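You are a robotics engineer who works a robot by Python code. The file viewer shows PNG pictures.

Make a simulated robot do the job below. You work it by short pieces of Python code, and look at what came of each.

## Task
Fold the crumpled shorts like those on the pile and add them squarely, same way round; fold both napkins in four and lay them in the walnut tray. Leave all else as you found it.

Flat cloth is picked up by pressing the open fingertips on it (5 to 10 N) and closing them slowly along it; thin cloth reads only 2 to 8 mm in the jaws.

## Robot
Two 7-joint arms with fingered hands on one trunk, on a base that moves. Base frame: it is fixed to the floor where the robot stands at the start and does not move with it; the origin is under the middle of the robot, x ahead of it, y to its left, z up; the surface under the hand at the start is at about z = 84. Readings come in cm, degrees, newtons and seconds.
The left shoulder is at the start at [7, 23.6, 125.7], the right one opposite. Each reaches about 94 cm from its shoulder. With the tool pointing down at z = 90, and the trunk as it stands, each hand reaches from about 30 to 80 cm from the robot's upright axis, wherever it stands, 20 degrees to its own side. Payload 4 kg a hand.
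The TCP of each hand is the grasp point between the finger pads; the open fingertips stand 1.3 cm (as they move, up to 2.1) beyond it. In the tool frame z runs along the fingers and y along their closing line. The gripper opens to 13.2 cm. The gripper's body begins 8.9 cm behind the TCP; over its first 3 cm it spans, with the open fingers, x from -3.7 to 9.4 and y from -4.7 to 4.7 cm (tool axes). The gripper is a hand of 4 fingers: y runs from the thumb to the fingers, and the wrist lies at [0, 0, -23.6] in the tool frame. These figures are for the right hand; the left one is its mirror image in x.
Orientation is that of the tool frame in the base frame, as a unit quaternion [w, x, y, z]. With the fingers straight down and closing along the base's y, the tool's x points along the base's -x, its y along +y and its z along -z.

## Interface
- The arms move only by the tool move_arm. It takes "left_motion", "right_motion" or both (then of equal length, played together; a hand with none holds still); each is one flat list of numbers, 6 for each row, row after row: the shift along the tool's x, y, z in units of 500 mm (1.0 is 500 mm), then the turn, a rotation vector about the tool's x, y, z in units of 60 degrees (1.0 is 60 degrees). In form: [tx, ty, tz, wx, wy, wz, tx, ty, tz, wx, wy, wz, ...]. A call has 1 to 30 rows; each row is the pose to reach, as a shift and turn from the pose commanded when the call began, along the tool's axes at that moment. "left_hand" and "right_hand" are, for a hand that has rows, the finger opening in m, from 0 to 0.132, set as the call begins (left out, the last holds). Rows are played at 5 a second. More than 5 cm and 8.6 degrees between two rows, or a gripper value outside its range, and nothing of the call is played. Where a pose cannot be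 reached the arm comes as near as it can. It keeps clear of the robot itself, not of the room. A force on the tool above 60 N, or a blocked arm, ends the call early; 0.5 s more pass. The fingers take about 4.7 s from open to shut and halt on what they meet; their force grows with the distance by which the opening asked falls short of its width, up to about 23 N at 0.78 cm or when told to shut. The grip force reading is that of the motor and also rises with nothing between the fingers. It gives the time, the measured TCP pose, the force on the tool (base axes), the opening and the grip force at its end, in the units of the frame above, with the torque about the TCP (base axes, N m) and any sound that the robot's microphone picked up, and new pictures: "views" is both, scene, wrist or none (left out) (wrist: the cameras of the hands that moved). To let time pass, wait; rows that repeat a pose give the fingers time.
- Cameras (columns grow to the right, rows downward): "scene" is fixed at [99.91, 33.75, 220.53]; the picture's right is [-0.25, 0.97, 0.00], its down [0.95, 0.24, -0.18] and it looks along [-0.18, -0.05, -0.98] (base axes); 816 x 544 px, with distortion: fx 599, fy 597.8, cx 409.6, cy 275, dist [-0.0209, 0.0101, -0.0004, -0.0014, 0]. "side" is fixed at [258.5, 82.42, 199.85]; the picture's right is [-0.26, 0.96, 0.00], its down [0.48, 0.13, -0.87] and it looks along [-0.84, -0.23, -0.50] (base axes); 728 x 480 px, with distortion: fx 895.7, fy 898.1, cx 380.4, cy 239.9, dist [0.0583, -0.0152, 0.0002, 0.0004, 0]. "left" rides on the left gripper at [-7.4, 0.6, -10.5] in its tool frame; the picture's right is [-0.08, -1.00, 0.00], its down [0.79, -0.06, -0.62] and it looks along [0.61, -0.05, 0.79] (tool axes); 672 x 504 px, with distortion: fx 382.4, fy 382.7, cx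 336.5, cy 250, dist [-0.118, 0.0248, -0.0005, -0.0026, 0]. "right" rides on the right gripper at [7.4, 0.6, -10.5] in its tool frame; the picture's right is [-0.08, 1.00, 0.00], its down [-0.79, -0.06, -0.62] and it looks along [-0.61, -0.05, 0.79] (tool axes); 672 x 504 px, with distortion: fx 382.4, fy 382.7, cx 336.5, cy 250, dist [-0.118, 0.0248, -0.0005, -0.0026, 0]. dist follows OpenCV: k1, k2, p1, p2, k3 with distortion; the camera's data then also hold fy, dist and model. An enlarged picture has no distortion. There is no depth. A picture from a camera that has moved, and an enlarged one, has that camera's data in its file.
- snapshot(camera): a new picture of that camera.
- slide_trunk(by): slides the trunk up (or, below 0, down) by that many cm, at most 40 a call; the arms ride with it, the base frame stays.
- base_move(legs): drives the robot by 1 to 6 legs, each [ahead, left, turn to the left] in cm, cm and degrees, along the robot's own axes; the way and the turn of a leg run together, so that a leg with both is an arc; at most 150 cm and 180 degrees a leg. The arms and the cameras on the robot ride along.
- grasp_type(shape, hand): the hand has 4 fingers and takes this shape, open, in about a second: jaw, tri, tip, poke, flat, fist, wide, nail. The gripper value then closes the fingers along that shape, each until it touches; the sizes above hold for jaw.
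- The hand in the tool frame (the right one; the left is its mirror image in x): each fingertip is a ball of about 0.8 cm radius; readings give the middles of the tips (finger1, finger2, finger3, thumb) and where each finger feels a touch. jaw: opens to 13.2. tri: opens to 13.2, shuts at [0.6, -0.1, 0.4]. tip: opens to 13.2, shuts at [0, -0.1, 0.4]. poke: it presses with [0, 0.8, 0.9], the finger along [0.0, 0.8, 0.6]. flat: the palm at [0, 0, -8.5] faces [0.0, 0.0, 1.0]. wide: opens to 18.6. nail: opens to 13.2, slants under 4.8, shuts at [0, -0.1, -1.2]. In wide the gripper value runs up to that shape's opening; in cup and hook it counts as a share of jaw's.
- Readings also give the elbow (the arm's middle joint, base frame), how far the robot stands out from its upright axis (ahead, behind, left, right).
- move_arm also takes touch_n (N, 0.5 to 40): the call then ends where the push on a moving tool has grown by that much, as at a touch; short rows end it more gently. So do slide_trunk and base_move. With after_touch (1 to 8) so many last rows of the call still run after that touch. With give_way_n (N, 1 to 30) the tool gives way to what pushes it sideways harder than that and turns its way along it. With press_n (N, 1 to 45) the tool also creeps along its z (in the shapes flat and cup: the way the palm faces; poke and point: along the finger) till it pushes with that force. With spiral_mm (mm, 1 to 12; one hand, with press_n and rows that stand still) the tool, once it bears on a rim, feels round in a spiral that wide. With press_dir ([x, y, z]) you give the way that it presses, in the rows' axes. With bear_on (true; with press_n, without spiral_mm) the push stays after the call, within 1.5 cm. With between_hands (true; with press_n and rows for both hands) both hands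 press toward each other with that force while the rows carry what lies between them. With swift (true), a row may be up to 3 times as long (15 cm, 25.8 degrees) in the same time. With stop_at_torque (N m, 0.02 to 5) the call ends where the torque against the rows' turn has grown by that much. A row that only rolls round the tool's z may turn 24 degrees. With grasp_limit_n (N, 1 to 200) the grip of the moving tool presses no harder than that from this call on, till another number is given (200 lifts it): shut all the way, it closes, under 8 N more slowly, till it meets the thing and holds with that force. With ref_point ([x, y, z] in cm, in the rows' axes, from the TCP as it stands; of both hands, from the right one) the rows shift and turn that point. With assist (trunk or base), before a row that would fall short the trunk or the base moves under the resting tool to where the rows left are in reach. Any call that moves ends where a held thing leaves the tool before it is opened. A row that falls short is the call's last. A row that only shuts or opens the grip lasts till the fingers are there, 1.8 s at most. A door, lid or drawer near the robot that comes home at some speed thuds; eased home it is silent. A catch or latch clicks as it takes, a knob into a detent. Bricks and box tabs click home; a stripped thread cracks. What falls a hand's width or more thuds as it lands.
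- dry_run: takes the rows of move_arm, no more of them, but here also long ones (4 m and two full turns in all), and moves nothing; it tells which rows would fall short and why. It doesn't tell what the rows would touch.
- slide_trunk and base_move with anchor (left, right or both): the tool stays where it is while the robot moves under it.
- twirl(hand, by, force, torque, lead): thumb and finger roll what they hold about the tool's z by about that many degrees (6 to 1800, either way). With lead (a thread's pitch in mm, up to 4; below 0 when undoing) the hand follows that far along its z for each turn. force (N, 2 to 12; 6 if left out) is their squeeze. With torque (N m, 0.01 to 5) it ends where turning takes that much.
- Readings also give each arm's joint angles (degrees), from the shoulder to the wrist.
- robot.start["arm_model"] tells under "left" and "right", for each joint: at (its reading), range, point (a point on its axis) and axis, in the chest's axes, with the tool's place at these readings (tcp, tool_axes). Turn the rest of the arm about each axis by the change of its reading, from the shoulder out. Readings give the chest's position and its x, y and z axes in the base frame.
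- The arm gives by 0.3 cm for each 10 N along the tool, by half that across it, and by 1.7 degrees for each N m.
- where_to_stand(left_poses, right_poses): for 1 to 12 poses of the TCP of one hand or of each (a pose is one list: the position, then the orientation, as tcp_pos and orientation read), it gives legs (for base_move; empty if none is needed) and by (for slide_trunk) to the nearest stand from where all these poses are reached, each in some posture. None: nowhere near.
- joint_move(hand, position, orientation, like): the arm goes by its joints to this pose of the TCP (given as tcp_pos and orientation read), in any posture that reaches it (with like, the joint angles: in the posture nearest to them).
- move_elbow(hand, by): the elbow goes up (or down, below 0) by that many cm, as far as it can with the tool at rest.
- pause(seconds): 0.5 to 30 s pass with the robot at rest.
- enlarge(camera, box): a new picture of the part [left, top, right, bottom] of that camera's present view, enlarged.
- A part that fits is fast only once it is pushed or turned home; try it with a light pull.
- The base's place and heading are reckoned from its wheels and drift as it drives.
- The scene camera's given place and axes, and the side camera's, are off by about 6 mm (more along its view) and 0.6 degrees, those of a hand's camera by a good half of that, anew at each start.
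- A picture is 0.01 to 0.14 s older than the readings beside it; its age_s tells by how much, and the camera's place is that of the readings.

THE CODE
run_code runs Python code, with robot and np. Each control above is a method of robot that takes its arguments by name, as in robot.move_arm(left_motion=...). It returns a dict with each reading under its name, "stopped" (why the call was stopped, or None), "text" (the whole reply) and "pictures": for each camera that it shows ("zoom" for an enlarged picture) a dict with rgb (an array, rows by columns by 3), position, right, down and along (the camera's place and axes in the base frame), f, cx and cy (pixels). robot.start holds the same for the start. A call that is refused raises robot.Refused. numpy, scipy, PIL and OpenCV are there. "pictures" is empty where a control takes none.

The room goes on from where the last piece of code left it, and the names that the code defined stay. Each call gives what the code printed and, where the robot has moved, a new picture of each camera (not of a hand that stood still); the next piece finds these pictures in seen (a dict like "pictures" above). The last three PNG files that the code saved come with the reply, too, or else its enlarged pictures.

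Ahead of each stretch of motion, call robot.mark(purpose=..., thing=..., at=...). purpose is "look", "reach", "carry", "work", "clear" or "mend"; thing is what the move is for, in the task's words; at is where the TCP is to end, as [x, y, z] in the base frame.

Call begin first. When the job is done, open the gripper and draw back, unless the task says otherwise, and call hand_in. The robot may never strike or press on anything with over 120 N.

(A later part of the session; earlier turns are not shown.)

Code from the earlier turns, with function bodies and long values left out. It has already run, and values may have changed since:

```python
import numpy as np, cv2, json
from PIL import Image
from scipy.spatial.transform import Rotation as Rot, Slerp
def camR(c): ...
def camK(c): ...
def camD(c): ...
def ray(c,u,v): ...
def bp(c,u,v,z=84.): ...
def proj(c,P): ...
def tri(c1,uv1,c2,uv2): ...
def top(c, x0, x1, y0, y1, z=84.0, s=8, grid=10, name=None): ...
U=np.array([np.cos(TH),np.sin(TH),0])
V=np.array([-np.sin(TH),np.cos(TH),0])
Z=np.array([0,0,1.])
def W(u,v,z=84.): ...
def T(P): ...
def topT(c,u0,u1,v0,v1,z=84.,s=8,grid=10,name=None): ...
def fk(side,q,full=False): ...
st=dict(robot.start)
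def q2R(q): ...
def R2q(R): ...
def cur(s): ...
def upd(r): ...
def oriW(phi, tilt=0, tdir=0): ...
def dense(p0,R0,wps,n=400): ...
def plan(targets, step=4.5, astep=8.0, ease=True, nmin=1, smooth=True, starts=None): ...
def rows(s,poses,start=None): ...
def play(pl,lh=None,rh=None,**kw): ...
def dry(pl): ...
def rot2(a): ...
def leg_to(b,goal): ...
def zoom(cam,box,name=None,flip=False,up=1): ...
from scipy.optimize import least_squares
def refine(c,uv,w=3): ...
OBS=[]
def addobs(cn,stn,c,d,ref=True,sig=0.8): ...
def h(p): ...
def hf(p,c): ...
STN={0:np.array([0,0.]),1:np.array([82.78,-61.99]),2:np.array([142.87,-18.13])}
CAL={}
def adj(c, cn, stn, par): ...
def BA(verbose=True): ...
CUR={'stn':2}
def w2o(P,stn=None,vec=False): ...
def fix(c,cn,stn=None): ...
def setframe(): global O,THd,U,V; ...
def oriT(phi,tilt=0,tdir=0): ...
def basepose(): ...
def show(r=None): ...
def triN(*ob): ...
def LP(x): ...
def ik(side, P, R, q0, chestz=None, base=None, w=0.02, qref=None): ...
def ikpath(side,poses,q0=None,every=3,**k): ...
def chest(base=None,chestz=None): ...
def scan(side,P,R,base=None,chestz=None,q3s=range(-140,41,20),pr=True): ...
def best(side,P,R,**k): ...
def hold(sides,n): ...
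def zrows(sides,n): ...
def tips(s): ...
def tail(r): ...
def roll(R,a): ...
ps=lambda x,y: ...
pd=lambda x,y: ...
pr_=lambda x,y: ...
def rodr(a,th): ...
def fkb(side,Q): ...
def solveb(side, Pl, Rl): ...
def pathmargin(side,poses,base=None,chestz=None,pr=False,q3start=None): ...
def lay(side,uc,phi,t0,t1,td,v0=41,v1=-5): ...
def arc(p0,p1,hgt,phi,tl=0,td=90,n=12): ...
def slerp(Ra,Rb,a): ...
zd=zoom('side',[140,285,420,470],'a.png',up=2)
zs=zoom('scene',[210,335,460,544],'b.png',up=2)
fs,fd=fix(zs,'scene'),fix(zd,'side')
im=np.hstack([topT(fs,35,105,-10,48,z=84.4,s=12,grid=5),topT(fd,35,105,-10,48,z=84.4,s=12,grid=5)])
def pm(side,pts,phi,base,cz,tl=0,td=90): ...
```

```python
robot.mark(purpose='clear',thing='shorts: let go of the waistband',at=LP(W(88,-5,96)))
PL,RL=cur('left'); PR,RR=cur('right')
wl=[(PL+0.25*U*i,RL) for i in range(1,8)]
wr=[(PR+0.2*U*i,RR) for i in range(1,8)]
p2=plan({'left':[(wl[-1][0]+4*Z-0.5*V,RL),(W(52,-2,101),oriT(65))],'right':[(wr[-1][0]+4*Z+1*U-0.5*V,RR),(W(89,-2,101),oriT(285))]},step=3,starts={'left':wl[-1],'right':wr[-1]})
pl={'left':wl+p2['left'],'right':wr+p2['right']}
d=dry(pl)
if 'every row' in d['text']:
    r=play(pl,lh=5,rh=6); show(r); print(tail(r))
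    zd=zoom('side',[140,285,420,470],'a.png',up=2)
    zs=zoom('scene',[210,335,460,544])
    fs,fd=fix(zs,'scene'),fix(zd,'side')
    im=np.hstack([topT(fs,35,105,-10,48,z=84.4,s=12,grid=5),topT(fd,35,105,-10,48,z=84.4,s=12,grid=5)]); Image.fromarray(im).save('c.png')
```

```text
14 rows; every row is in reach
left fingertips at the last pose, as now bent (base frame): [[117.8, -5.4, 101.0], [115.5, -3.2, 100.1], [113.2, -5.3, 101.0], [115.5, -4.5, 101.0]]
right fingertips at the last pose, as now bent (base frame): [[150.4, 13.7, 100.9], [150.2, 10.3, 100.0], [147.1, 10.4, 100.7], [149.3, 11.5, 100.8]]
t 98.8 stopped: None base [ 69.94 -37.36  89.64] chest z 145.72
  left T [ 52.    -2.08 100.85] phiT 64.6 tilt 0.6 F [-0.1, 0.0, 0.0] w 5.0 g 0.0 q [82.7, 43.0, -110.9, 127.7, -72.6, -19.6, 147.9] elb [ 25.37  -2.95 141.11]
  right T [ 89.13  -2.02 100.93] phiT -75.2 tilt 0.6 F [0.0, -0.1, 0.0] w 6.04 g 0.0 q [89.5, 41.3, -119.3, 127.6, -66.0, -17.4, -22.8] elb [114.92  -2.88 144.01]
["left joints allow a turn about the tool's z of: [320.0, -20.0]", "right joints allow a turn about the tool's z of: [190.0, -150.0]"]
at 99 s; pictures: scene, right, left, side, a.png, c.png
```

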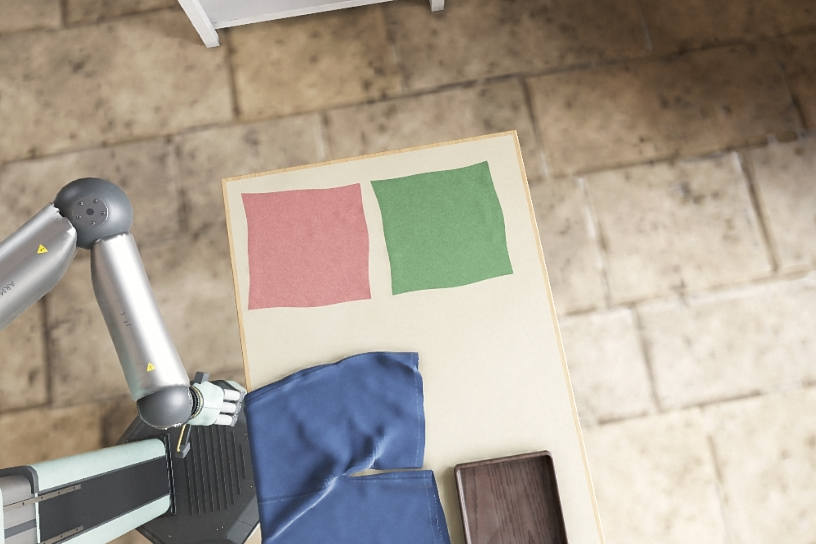

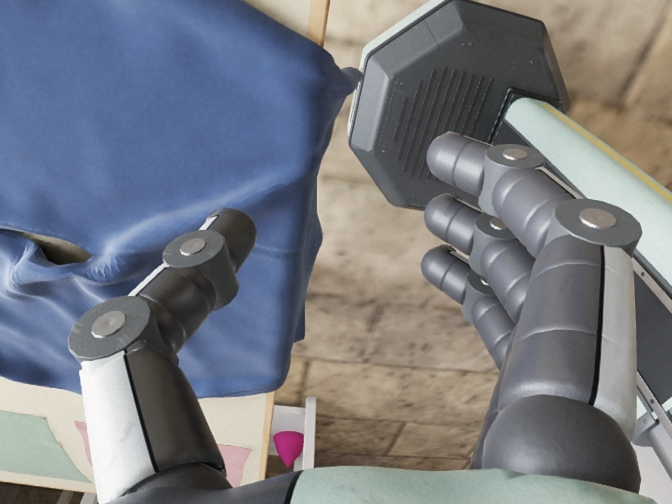

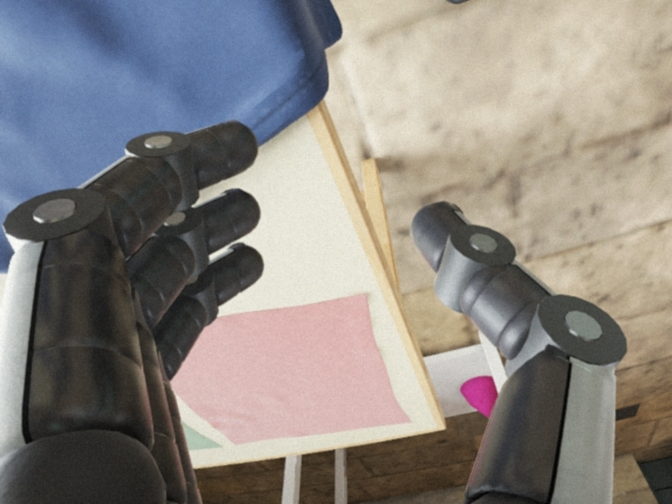

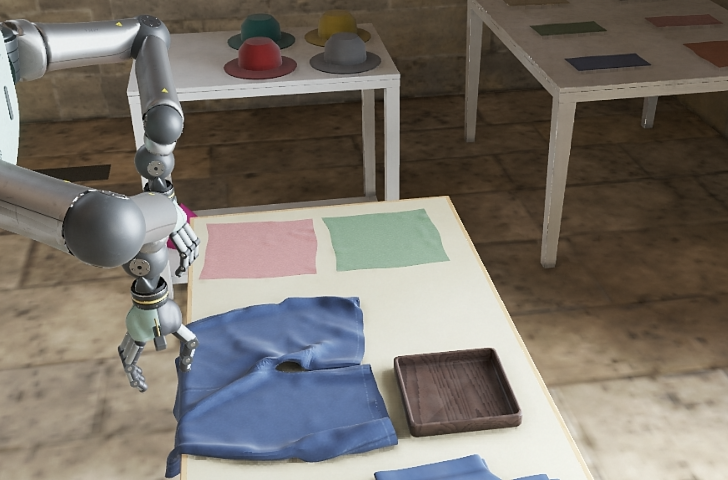

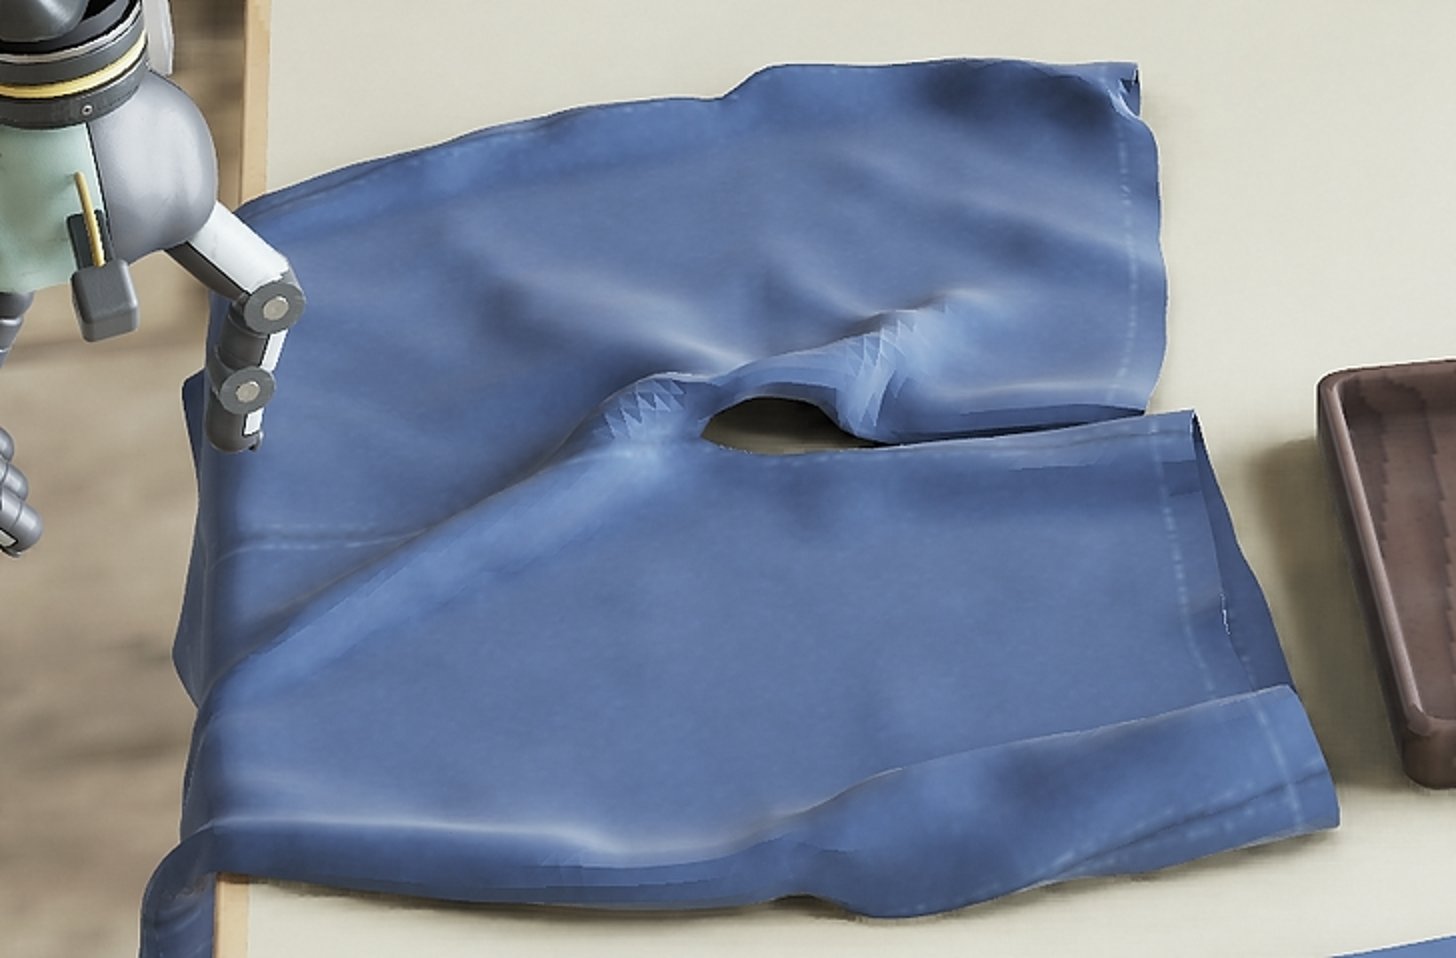

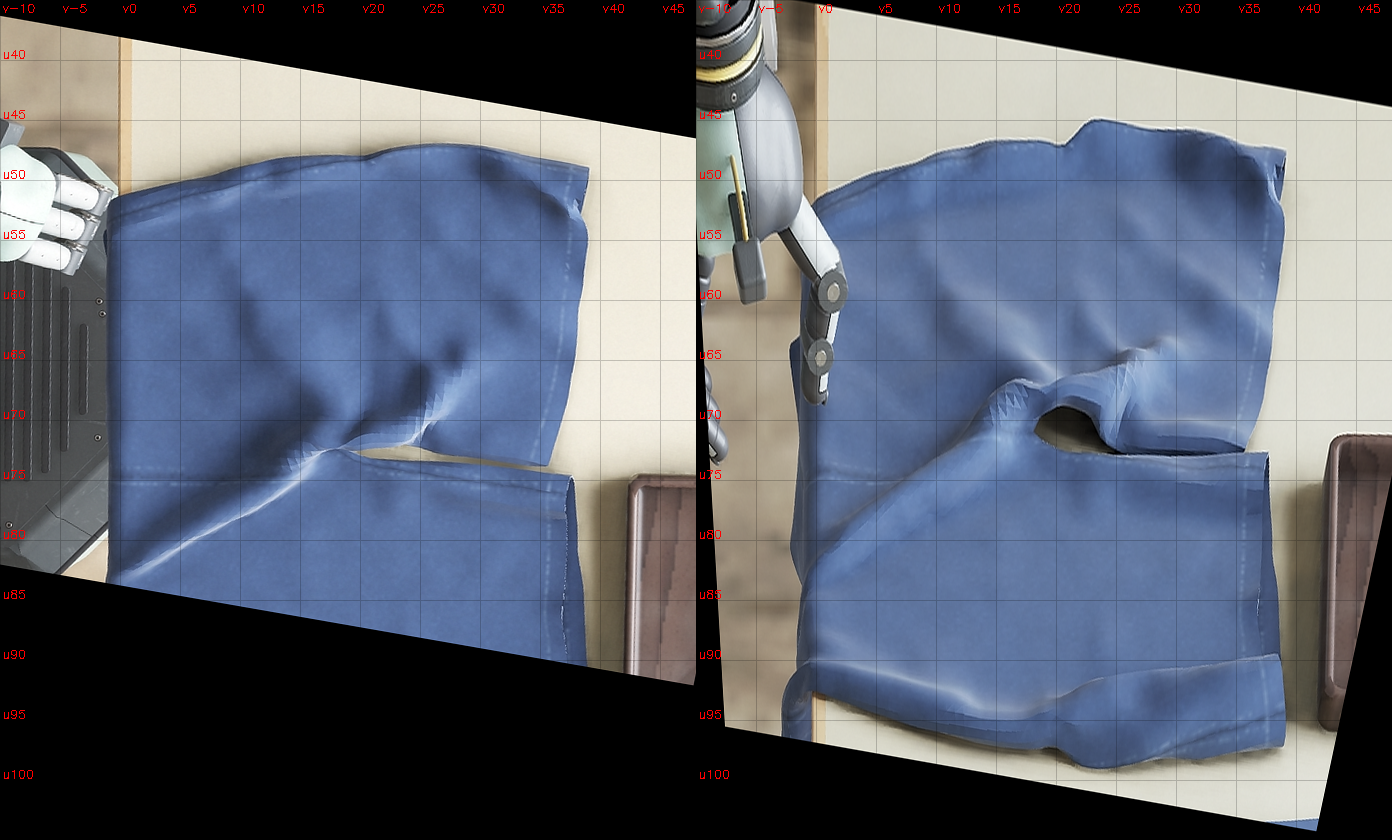

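```python
zp=[o[2] for o in OBS if o[3]=='pw1' and o[0]=='right'][0]; zpl=[o[2] for o in OBS if o[3]=='pw1' and o[0]=='left'][0]
fp,fpl=fix(zp,'right'),fix(zpl,'left')
print('waist fold corner',triN((fp,h((758,92))),(fpl,h((330,185)))))
print('far crossfold corner',triN((fp,h((713,965))),(fpl,h((712,900)))))
print('band end',triN((fp,h((1050,552))),(fpl,h((915,548)))))
print('lower waist fold corner',triN((fp,h((817,61))),(fpl,h((427,120)))))
print('near crossfold corner',T(bp(fp,*h((180,618)),z=86.2)))
topT(fp,98,140,25,70,z=86.2,s=20,grid=2,name='a.png')
```

```text
waist fold corner (array([105.67,  33.46,  86.05]), array([0.01, 0.01]))
far crossfold corner (array([130.55,  63.09,  86.61]), array([0.01, 0.01]))
band end (array([108.47,  53.2 ,  86.19]), array([0.04, 0.04]))
lower waist fold corner (array([104.23,  34.51,  84.41]), array([0.03, 0.03]))
near crossfold corner [132.62  36.23  86.2 ]
at 99 s; pictures: a.png
```

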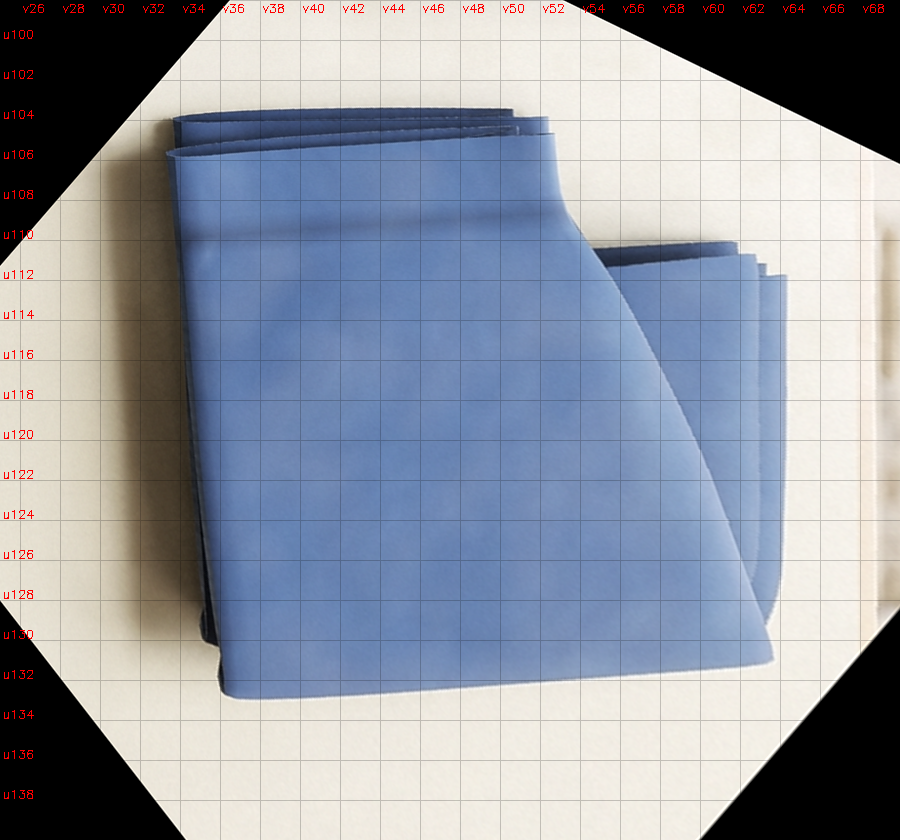

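```python
robot.mark(purpose='reach',thing='outer hem corners of the shorts',at=LP(W(97,36.5,85.4)))
lg=leg_to(basepose(),[86,-28,90]); print(lg)
r=upd(robot.base_move(legs=[lg])); show(r); print(tail(r))
tg={'left':[(W(49.5,35,110),oriT(0))],'right':[(W(97,35,110),oriT(360))]}
pl=plan(tg); d=dry(pl)
if 'every row' in d['text']:
    r=play(pl,lh=4.6,rh=5.0)
    r=upd(robot.slide_trunk(by=-12)); show(r); print(tail(r))
```

```text
[9.411035834612983, -16.03201616865745, 0.3638146042591046]
t 100.9 stopped: None base [ 86.67 -27.64  90.14] chest z 145.71
  left T [ 68.28   7.31 100.86] phiT 65.1 tilt 0.6 F [-0.2, 0.3, 0.0] w 5.0 g 0.0 q [82.7, 43.0, -110.9, 127.7, -72.6, -19.6, 147.9] elb [ 41.6    6.25 141.11]
  right T [105.41   7.55 100.87] phiT -74.8 tilt 0.6 F [0.6, -0.2, 0.0] w 6.04 g 0.1 q [89.5, 41.3, -119.3, 127.6, -66.0, -17.4, -22.8] elb [131.11   6.77 144.  ]
[]
11 rows; every row is in reach
left fingertips at the last pose, as now bent (base frame): [[101.4, 27.7, 109.5], [100.4, 29.8, 109.5], [99.4, 31.9, 109.5], [94.3, 26.9, 109.7]]
right fingertips at the last pose, as now bent (base frame): [[142.9, 52.2, 109.6], [143.9, 50.1, 109.5], [144.9, 48.0, 109.6], [136.8, 46.8, 109.7]]
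t 106.5 stopped: None base [ 86.65 -27.66  90.14] chest z 133.72
  left T [49.46 34.97 98.14] phiT -0.2 tilt 0.3 F [-0.2, -0.1, -0.1] w 4.57 g 0.1 q [99.6, 40.0, -117.9, 68.1, -72.0, 14.8, 28.8] elb [ 42.95   7.51 137.1 ]
  right T [96.99 34.96 98.15] phiT -0.2 tilt 0.1 F [-0.3, -0.4, 0.3] w 5.03 g 0.0 q [102.5, 10.8, -123.4, 70.4, -64.1, 21.5, -119.0] elb [114.13  13.19 139.51]
[]
at 107 s; pictures: scene, right, left, side
```

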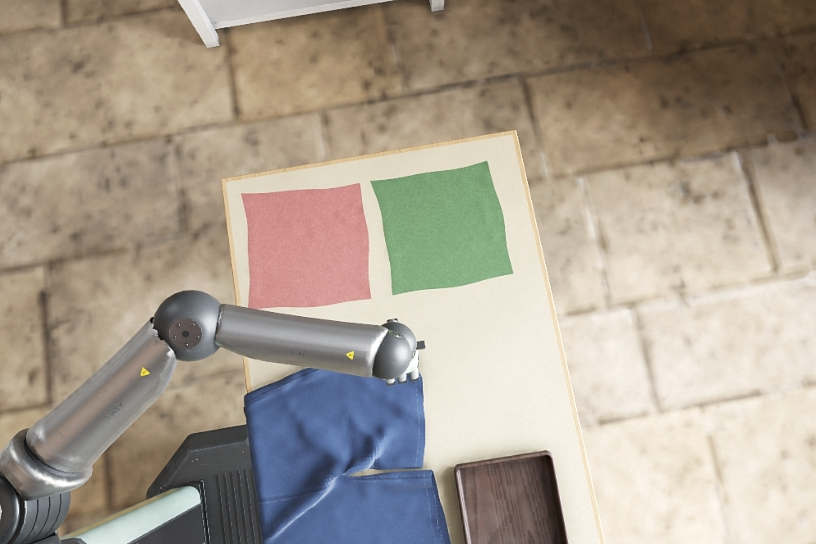

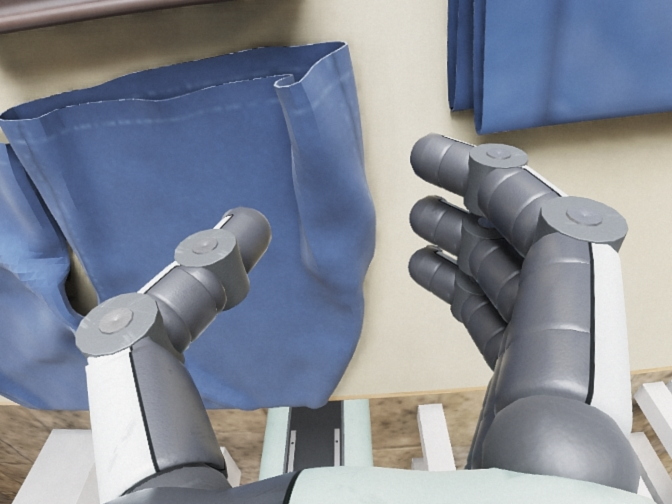

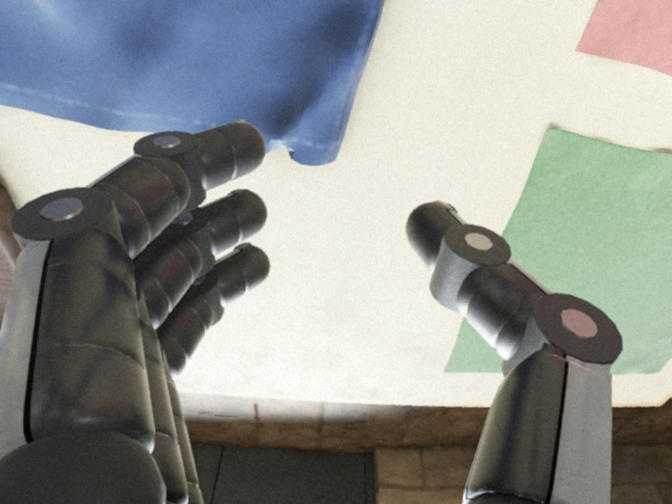

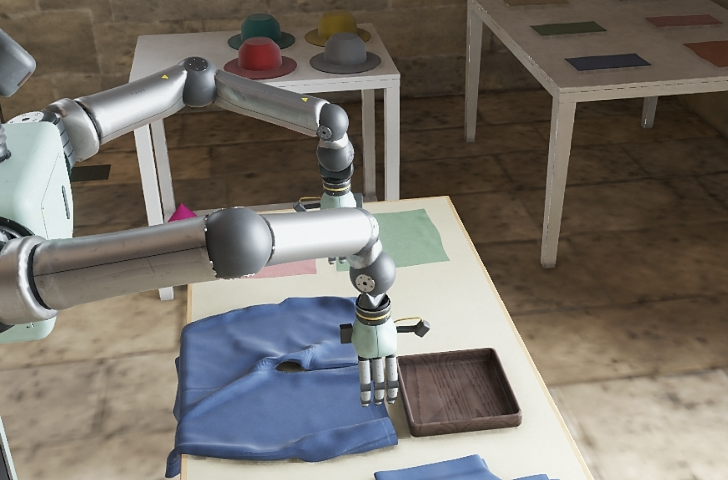

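```python
def o2w(P,stn=None):
    stn=CUR['stn'] if stn is None else stn
    o=CAL['stn'][stn]; Q=Rot.from_rotvec([0,0,np.radians(o[2])]).as_matrix(); cc=np.r_[STN[stn],0]
    return (np.asarray(P,float)-cc)@Q.T+cc+np.r_[o[:2],0]
KP={n:CAL['P'][n].copy() for n in CAL['P']}
KP['pf1']=o2w(W(105.67,33.46,86.05)); KP['pf2']=o2w(W(104.23,34.51,84.41)); KP['pc2']=o2w(W(130.55,63.09,86.61)); KP['pc1']=o2w(W(132.62,36.23,86.2))
def reloc(obs,sig=(1.0,1.0,0.5)):
    # obs: list of (camname, cam, pointname or world point, uv)
    old=CUR['stn']; n=max(STN)+1; STN[n]=np.array(st['robot x, y, heading'][:2],float)
    cw=o2w(np.r_[STN[n],0],old); x0=np.r_[cw[:2]-STN[n],CAL['stn'][old][2]]
    def f(x):
        CAL['stn'][n]=x; r=[]
        for cn,c,p,uv in obs:
            Pw=KP[p] if isinstance(p,str) else p
            q=bp(adj(c,cn,n,CAL),*uv,z=Pw[2]); r+=list((q-Pw)[:2]/0.25)
        return np.r_[r,(x-x0)/np.array(sig)]
    so=least_squares(f,x0); r=f(so.x); print('reloc change',so.x-x0,'res cm',(r[:-3]*0.25).round(2)); CUR['stn']=n; setframe()
cl,cr=seen['left'],seen['right']
reloc([('left',cl,'p3',refine(cl,(577,50))),('left',cl,'g4',refine(cl,(549,127))),('left',cl,'g3',refine(cl,(444,372))),('right',cr,'pf1',(478,133)),('right',cr,'pf2',(452,109))])
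show()
zr=zoom('right',[180,10,440,205],'a.png',up=2); zl=zoom('left',[220,40,420,190])
fr,fl=fix(zr,'right'),fix(zl,'left')
im=np.hstack([topT(fix(cr,'right'),70,108,-2,44,z=84.5,s=20,grid=2)]); Image.fromarray(im).save('b.png')
topT(fl,42,58,28,44,z=84.5,s=40,grid=1,name='c.png')
```

```text
reloc change [-0.21  0.13  0.24] res cm [ 0.27 -0.02  0.08  0.09  0.11  0.12 -0.26 -0.13 -0.18 -0.07]
t 106.5 stopped: None base [ 86.51 -27.45  90.37] chest z 133.72
  left T [49.07 35.03 98.14] phiT 0.1 tilt 0.3 F [-0.2, -0.1, -0.1] w 4.57 g 0.1 q [99.6, 40.0, -117.9, 68.1, -72.0, 14.8, 28.8] elb [ 42.67   7.53 137.1 ]
  right T [96.59 35.21 98.15] phiT 0.1 tilt 0.1 F [-0.3, -0.4, 0.3] w 5.03 g 0.0 q [102.5, 10.8, -123.4, 70.4, -64.1, 21.5, -119.0] elb [113.82  13.51 139.51]
at 107 s; pictures: a.png, b.png, c.png
```

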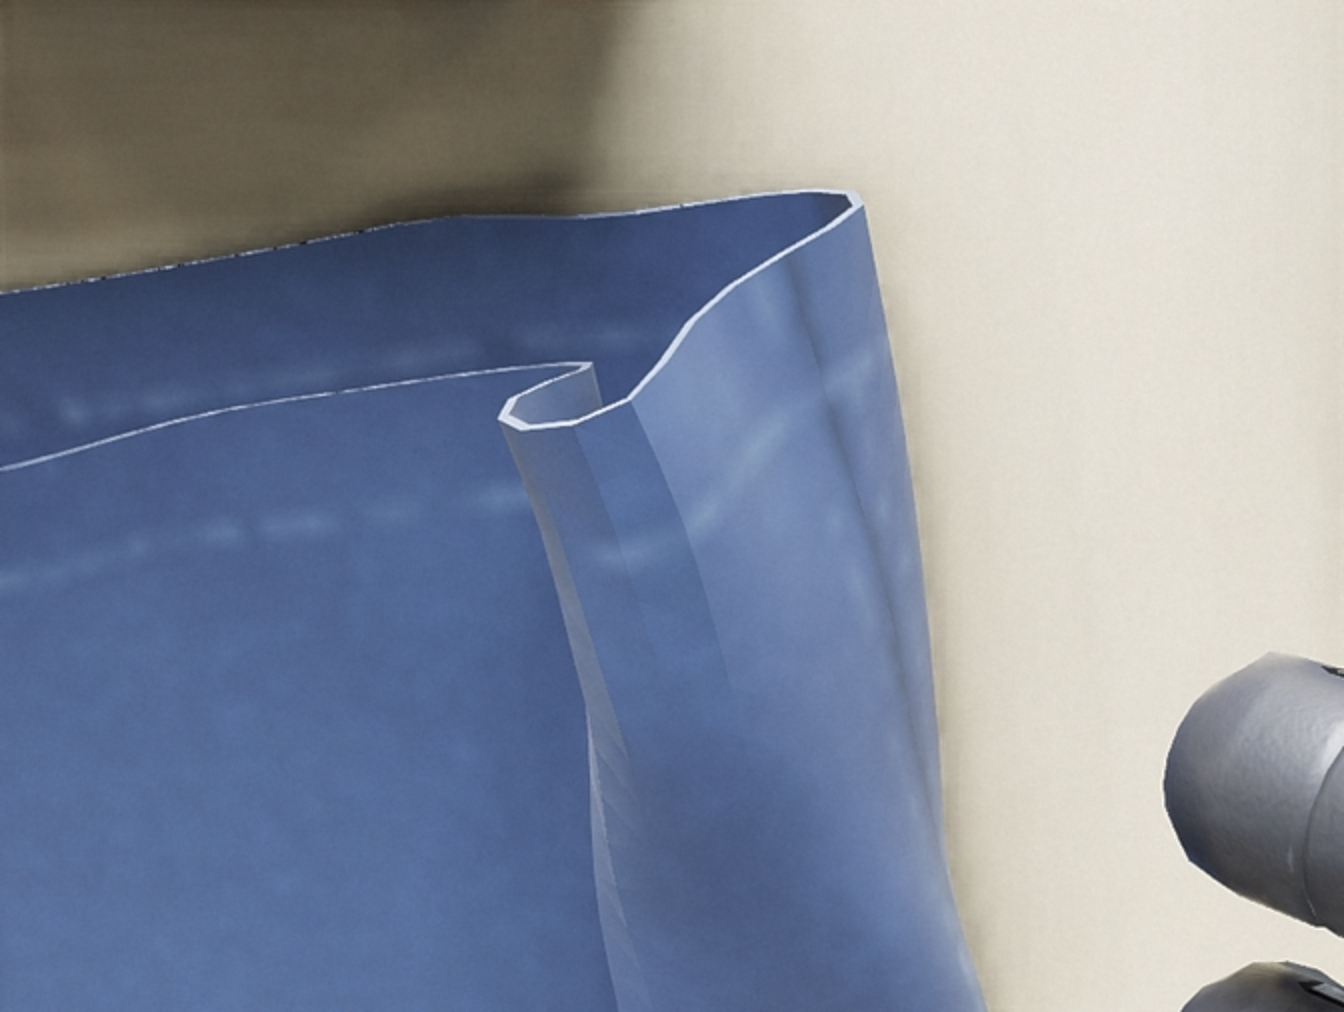

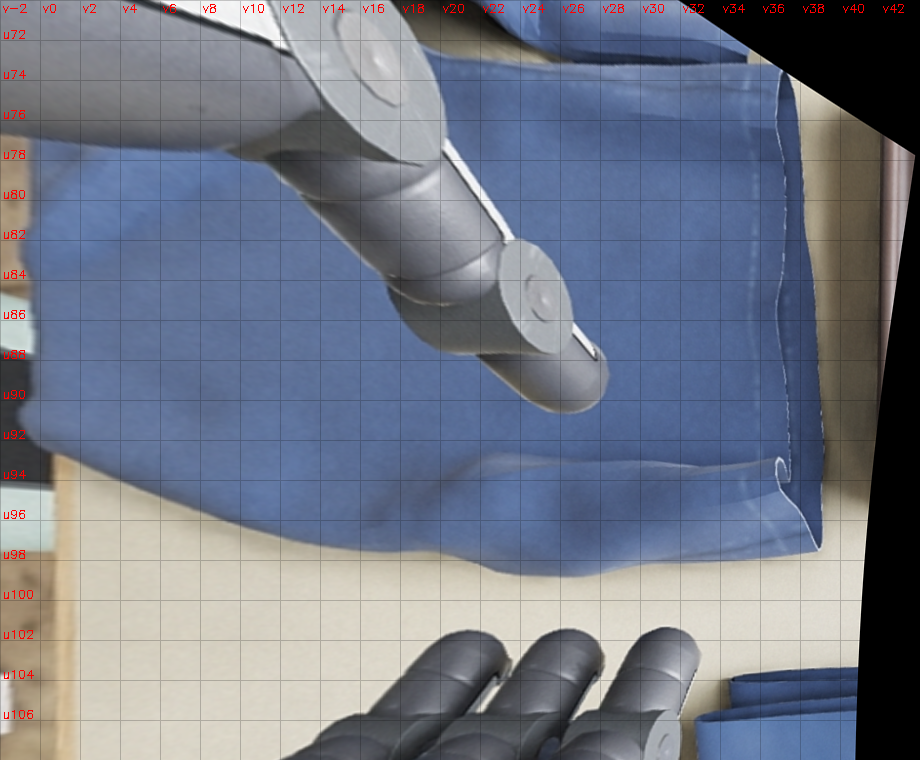

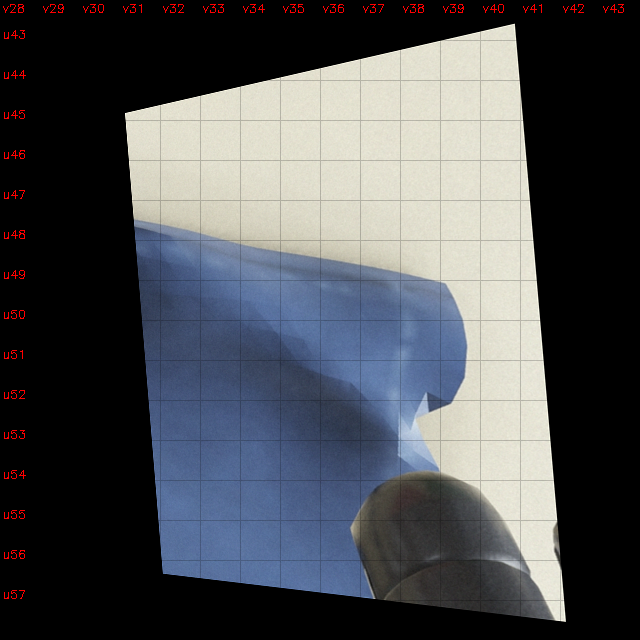

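```python
RLp=oriT(-8,6,-8); RRp=oriT(5,3,185)
GL=W(49.7,36.7,85.3); GR=W(96.8,36.7,85.3)
tg={'left':[(GL-1.7*RLp[:,2],RLp)],'right':[(GR-1.7*RRp[:,2],RRp)]}
pl=plan(tg,step=2.5); d=dry(pl)
if 'every row' in d['text']:
    r=play(pl,lh=4.0,rh=4.0); show(r)
    r=upd(robot.move_arm(**zrows(['left','right'],9),press_n=7)); show(r); print(tail(r)); print(tips('left'),tips('right'))
```

```text
6 rows; every row is in reach
left fingertips at the last pose, as now bent (base frame): [[100.8, 28.8, 86.7], [100.1, 31.0, 86.7], [99.5, 33.2, 86.7], [94.0, 29.1, 86.2]]
right fingertips at the last pose, as now bent (base frame): [[141.8, 53.6, 86.3], [142.9, 51.6, 86.3], [144.1, 49.6, 86.2], [137.1, 48.3, 86.8]]
t 108.2 stopped: None base [ 86.51 -27.45  90.37] chest z 133.72
  left T [49.52 36.7  86.86] phiT -8.0 tilt 6.1 F [-0.2, 0.1, 0.2] w 3.93 g 0.2 q [85.4, 31.9, -120.2, 48.1, -60.5, 23.8, 14.2] elb [ 46.74   9.92 129.71]
  right T [96.86 36.77 86.96] phiT 5.1 tilt 2.9 F [-0.3, 0.0, 0.6] w 3.94 g 0.1 q [90.1, 7.2, -128.6, 57.3, -53.4, 21.2, -127.9] elb [111.82  14.1  131.91]
t 110.5 stopped: None base [ 86.51 -27.45  90.37] chest z 133.72
  left T [49.64 36.72 85.52] phiT -7.8 tilt 5.6 F [-0.4, -1.1, 9.3] w 3.94 g 0.0 q [83.5, 30.4, -120.4, 45.6, -59.3, 23.7, 14.2] elb [ 47.54  10.22 128.6 ]
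  right T [96.87 36.7  85.38] phiT 5.0 tilt 2.7 F [0.8, -1.0, 6.6] w 3.98 g 0.1 q [88.0, 5.6, -129.6, 53.9, -52.6, 21.9, -128.5] elb [110.88  13.98 130.52]
['left_mean force: [-0.38, -0.36, 3.29]', 'left_touch: [-, -, -, [-0.19, -3.17, 1.42]]', 'right_mean force: [0.54, -0.38, 3.06]', 'right_touch: [[2.13, 2.78, 1.39], -, [-2.44, 2.7, 1.46], -]', "left joints allow a turn about the tool's z of: [200.0, -190.0]", "right joints allow a turn about the tool's z of: [360.0, -50.0]"]
[[52.13 34.12 85.33]
 [52.5  36.37 85.32]
 [52.82 38.59 85.26]
 [46.79 37.09 84.89]] [[99.44 39.18 84.75]
 [99.69 36.97 84.73]
 [99.79 34.63 84.8 ]
 [93.92 36.43 85.13]]
at 111 s; pictures: scene, right, left, side
```

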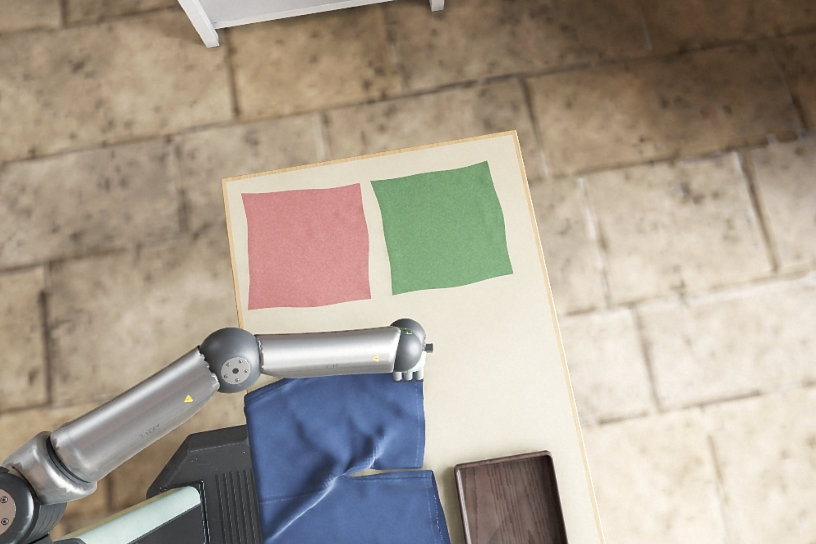

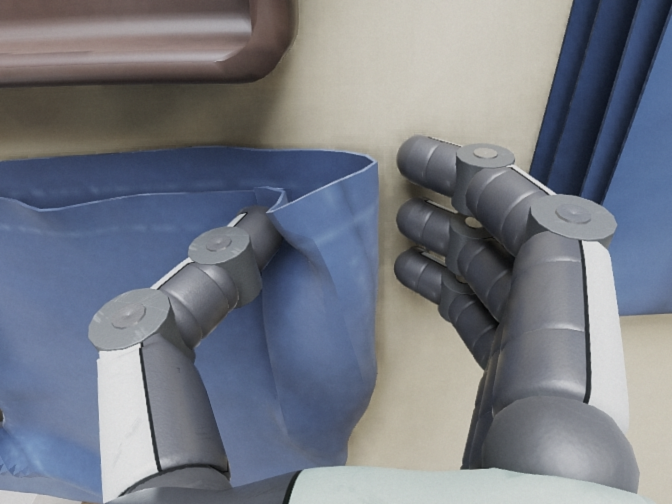

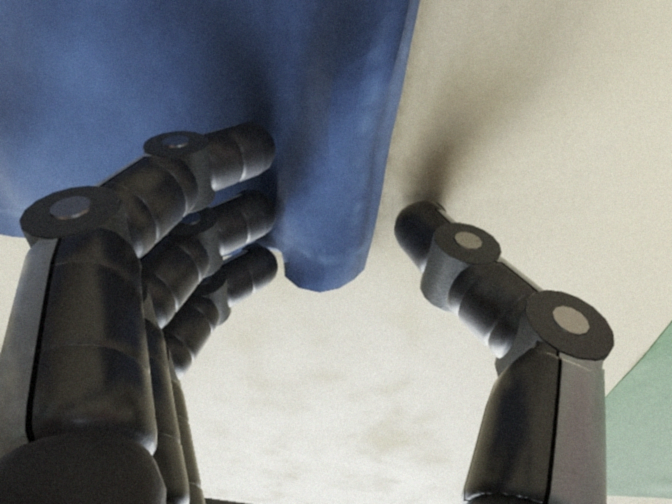

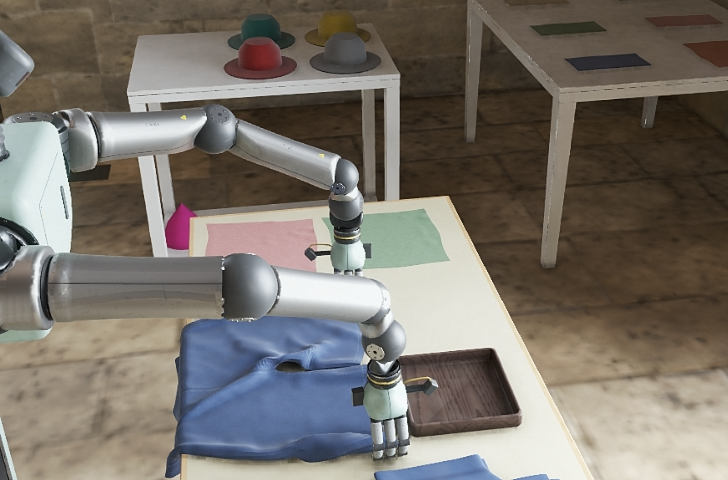

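```python
r=upd(robot.move_arm(**zrows(['left','right'],10),press_n=6,left_hand=0.0,right_hand=0.0)); show(r); print(tail(r)); print(st['left_fingertips'],st['right_fingertips'])
```

```text
t 114.9 stopped: None base [ 86.51 -27.45  90.37] chest z 133.72
  left T [49.64 36.73 85.5 ] phiT -7.8 tilt 6.1 F [-0.6, -0.7, 6.2] w 0.0 g 23.0 q [83.5, 30.6, -120.2, 45.4, -59.3, 24.2, 13.9] elb [ 47.49  10.15 128.61]
  right T [96.79 36.77 85.27] phiT 5.1 tilt 3.1 F [-0.2, -1.3, 6.3] w 0.19 g 23.1 q [87.9, 5.8, -129.5, 54.1, -52.2, 21.7, -128.6] elb [111.01  14.02 130.5 ]
['left_mean force: [-0.76, -0.86, 5.92]', 'right_mean force: [0.32, -1.15, 5.88]', 'right_touch: [-, [-0.24, 0.31, 1.49], -, -]', "left joints allow a turn about the tool's z of: [200.0, -190.0]", "right joints allow a turn about the tool's z of: [360.0, -50.0]"]
[[-2.31, -0.46, 0.1], [0.04, 0.95, 0.69], [2.3, -1.01, -0.07], [0.01, -0.83, 0.21]] [[2.29, -1.01, -0.08], [0.02, 0.48, 0.54], [-2.29, -0.49, 0.11], [0.01, -1.27, 0.25]]
at 115 s; pictures: scene, right, left, side
```

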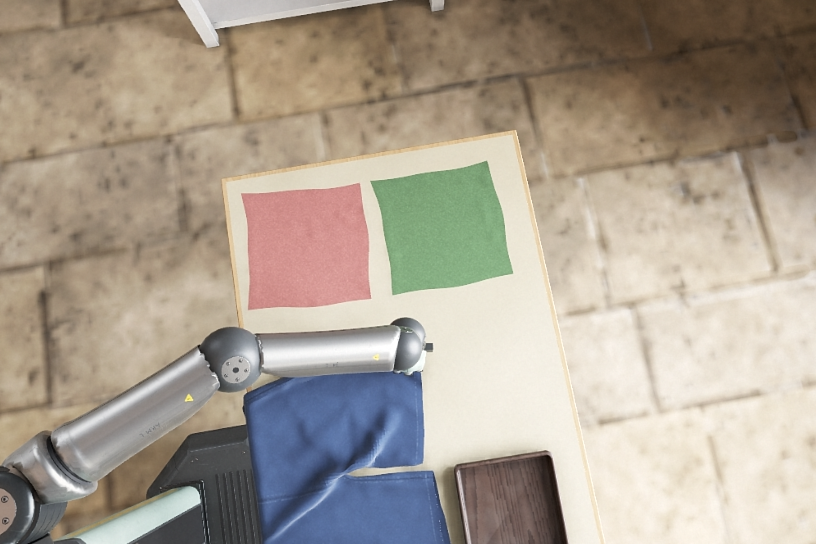

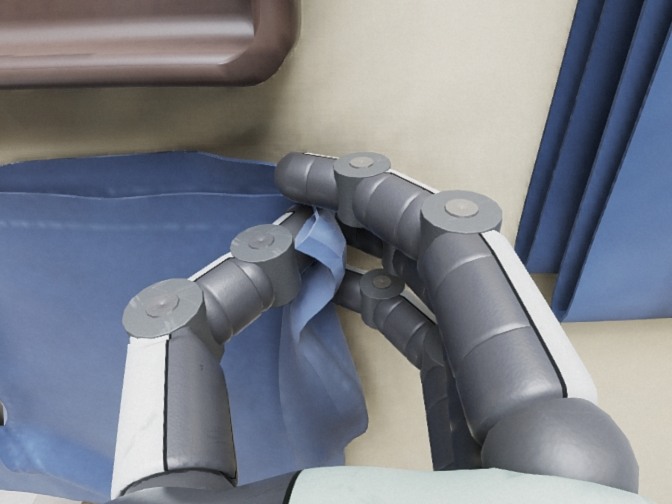

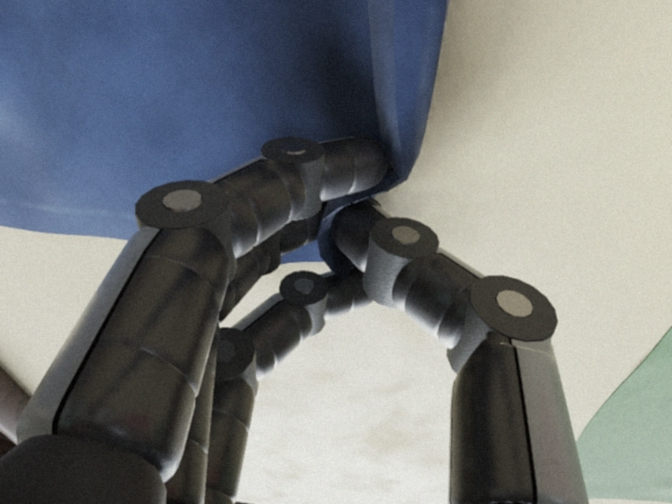

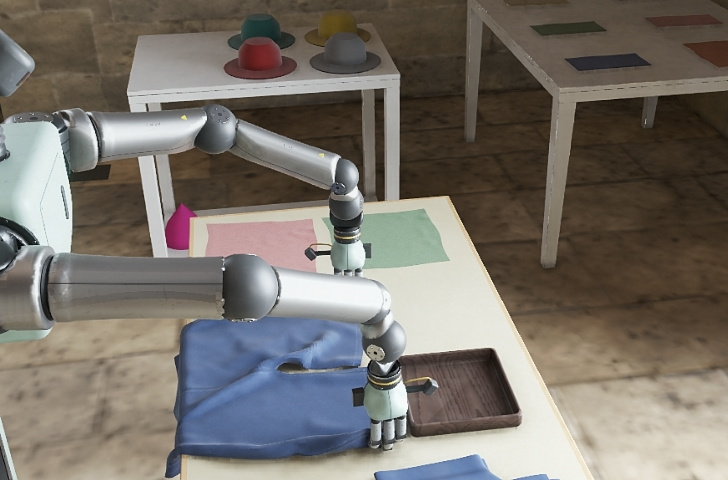

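```python
robot.mark(purpose='work',thing='shorts: smooth the legs out',at=LP(W(45.2,38.4,86.2)))
RL=oriT(0,6,0); RR=oriT(0,3,180)
tg={'left':[(W(48.5,37.0,87.6),oriT(-6,6,-6)),(W(45.8,38.2,87.6),RL),(W(45.2,38.5,86.4),RL)],'right':[(W(97.5,37.0,87.6),oriT(4,3,184)),(W(99.2,38.1,88),RR),(W(99.5,38.3,87.6),RR)]}
pl=plan(tg,step=1.0); d=dry(pl)
if 'every row' in d['text']:
    r=play(pl); show(r); print(tail(r))
    zd=zoom('side',[140,285,420,470],'a.png',up=2); zs=zoom('scene',[210,335,460,544])
    fs,fd=fix(zs,'scene'),fix(zd,'side')
    im=np.hstack([topT(fs,35,105,-10,48,z=84.4,s=12,grid=5),topT(fd,35,105,-10,48,z=84.4,s=12,grid=5)]); Image.fromarray(im).save('c.png')
```

```text
8 rows; every row is in reach
left fingertips at the last pose, as now bent (base frame): [[93.1, 27.6, 86.0], [93.4, 30.3, 85.5], [90.7, 31.5, 86.1], [91.8, 29.5, 85.8]]
right fingertips at the last pose, as now bent (base frame): [[139.9, 54.1, 87.6], [142.3, 52.7, 86.9], [142.3, 50.2, 87.3], [140.7, 51.9, 87.3]]
t 117.6 stopped: None base [ 86.51 -27.45  90.37] chest z 133.73
  left T [45.21 38.42 86.06] phiT -0.3 tilt 5.9 F [1.0, -0.2, 0.0] w 0.0 g 23.4 q [81.4, 26.8, -123.7, 30.4, -59.9, 32.7, 13.5] elb [ 49.44  10.79 127.31]
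  right T [99.49 38.32 87.35] phiT 0.2 tilt 2.8 F [-0.2, -1.2, 0.0] w 0.0 g 23.0 q [88.4, 8.6, -125.4, 52.0, -57.1, 21.3, -130.0] elb [112.62  13.95 131.01]
["left joints allow a turn about the tool's z of: [200.0, -160.0]", "right joints allow a turn about the tool's z of: [340.0, -60.0]"]
at 118 s; pictures: scene, right, left, side, a.png, c.png
```

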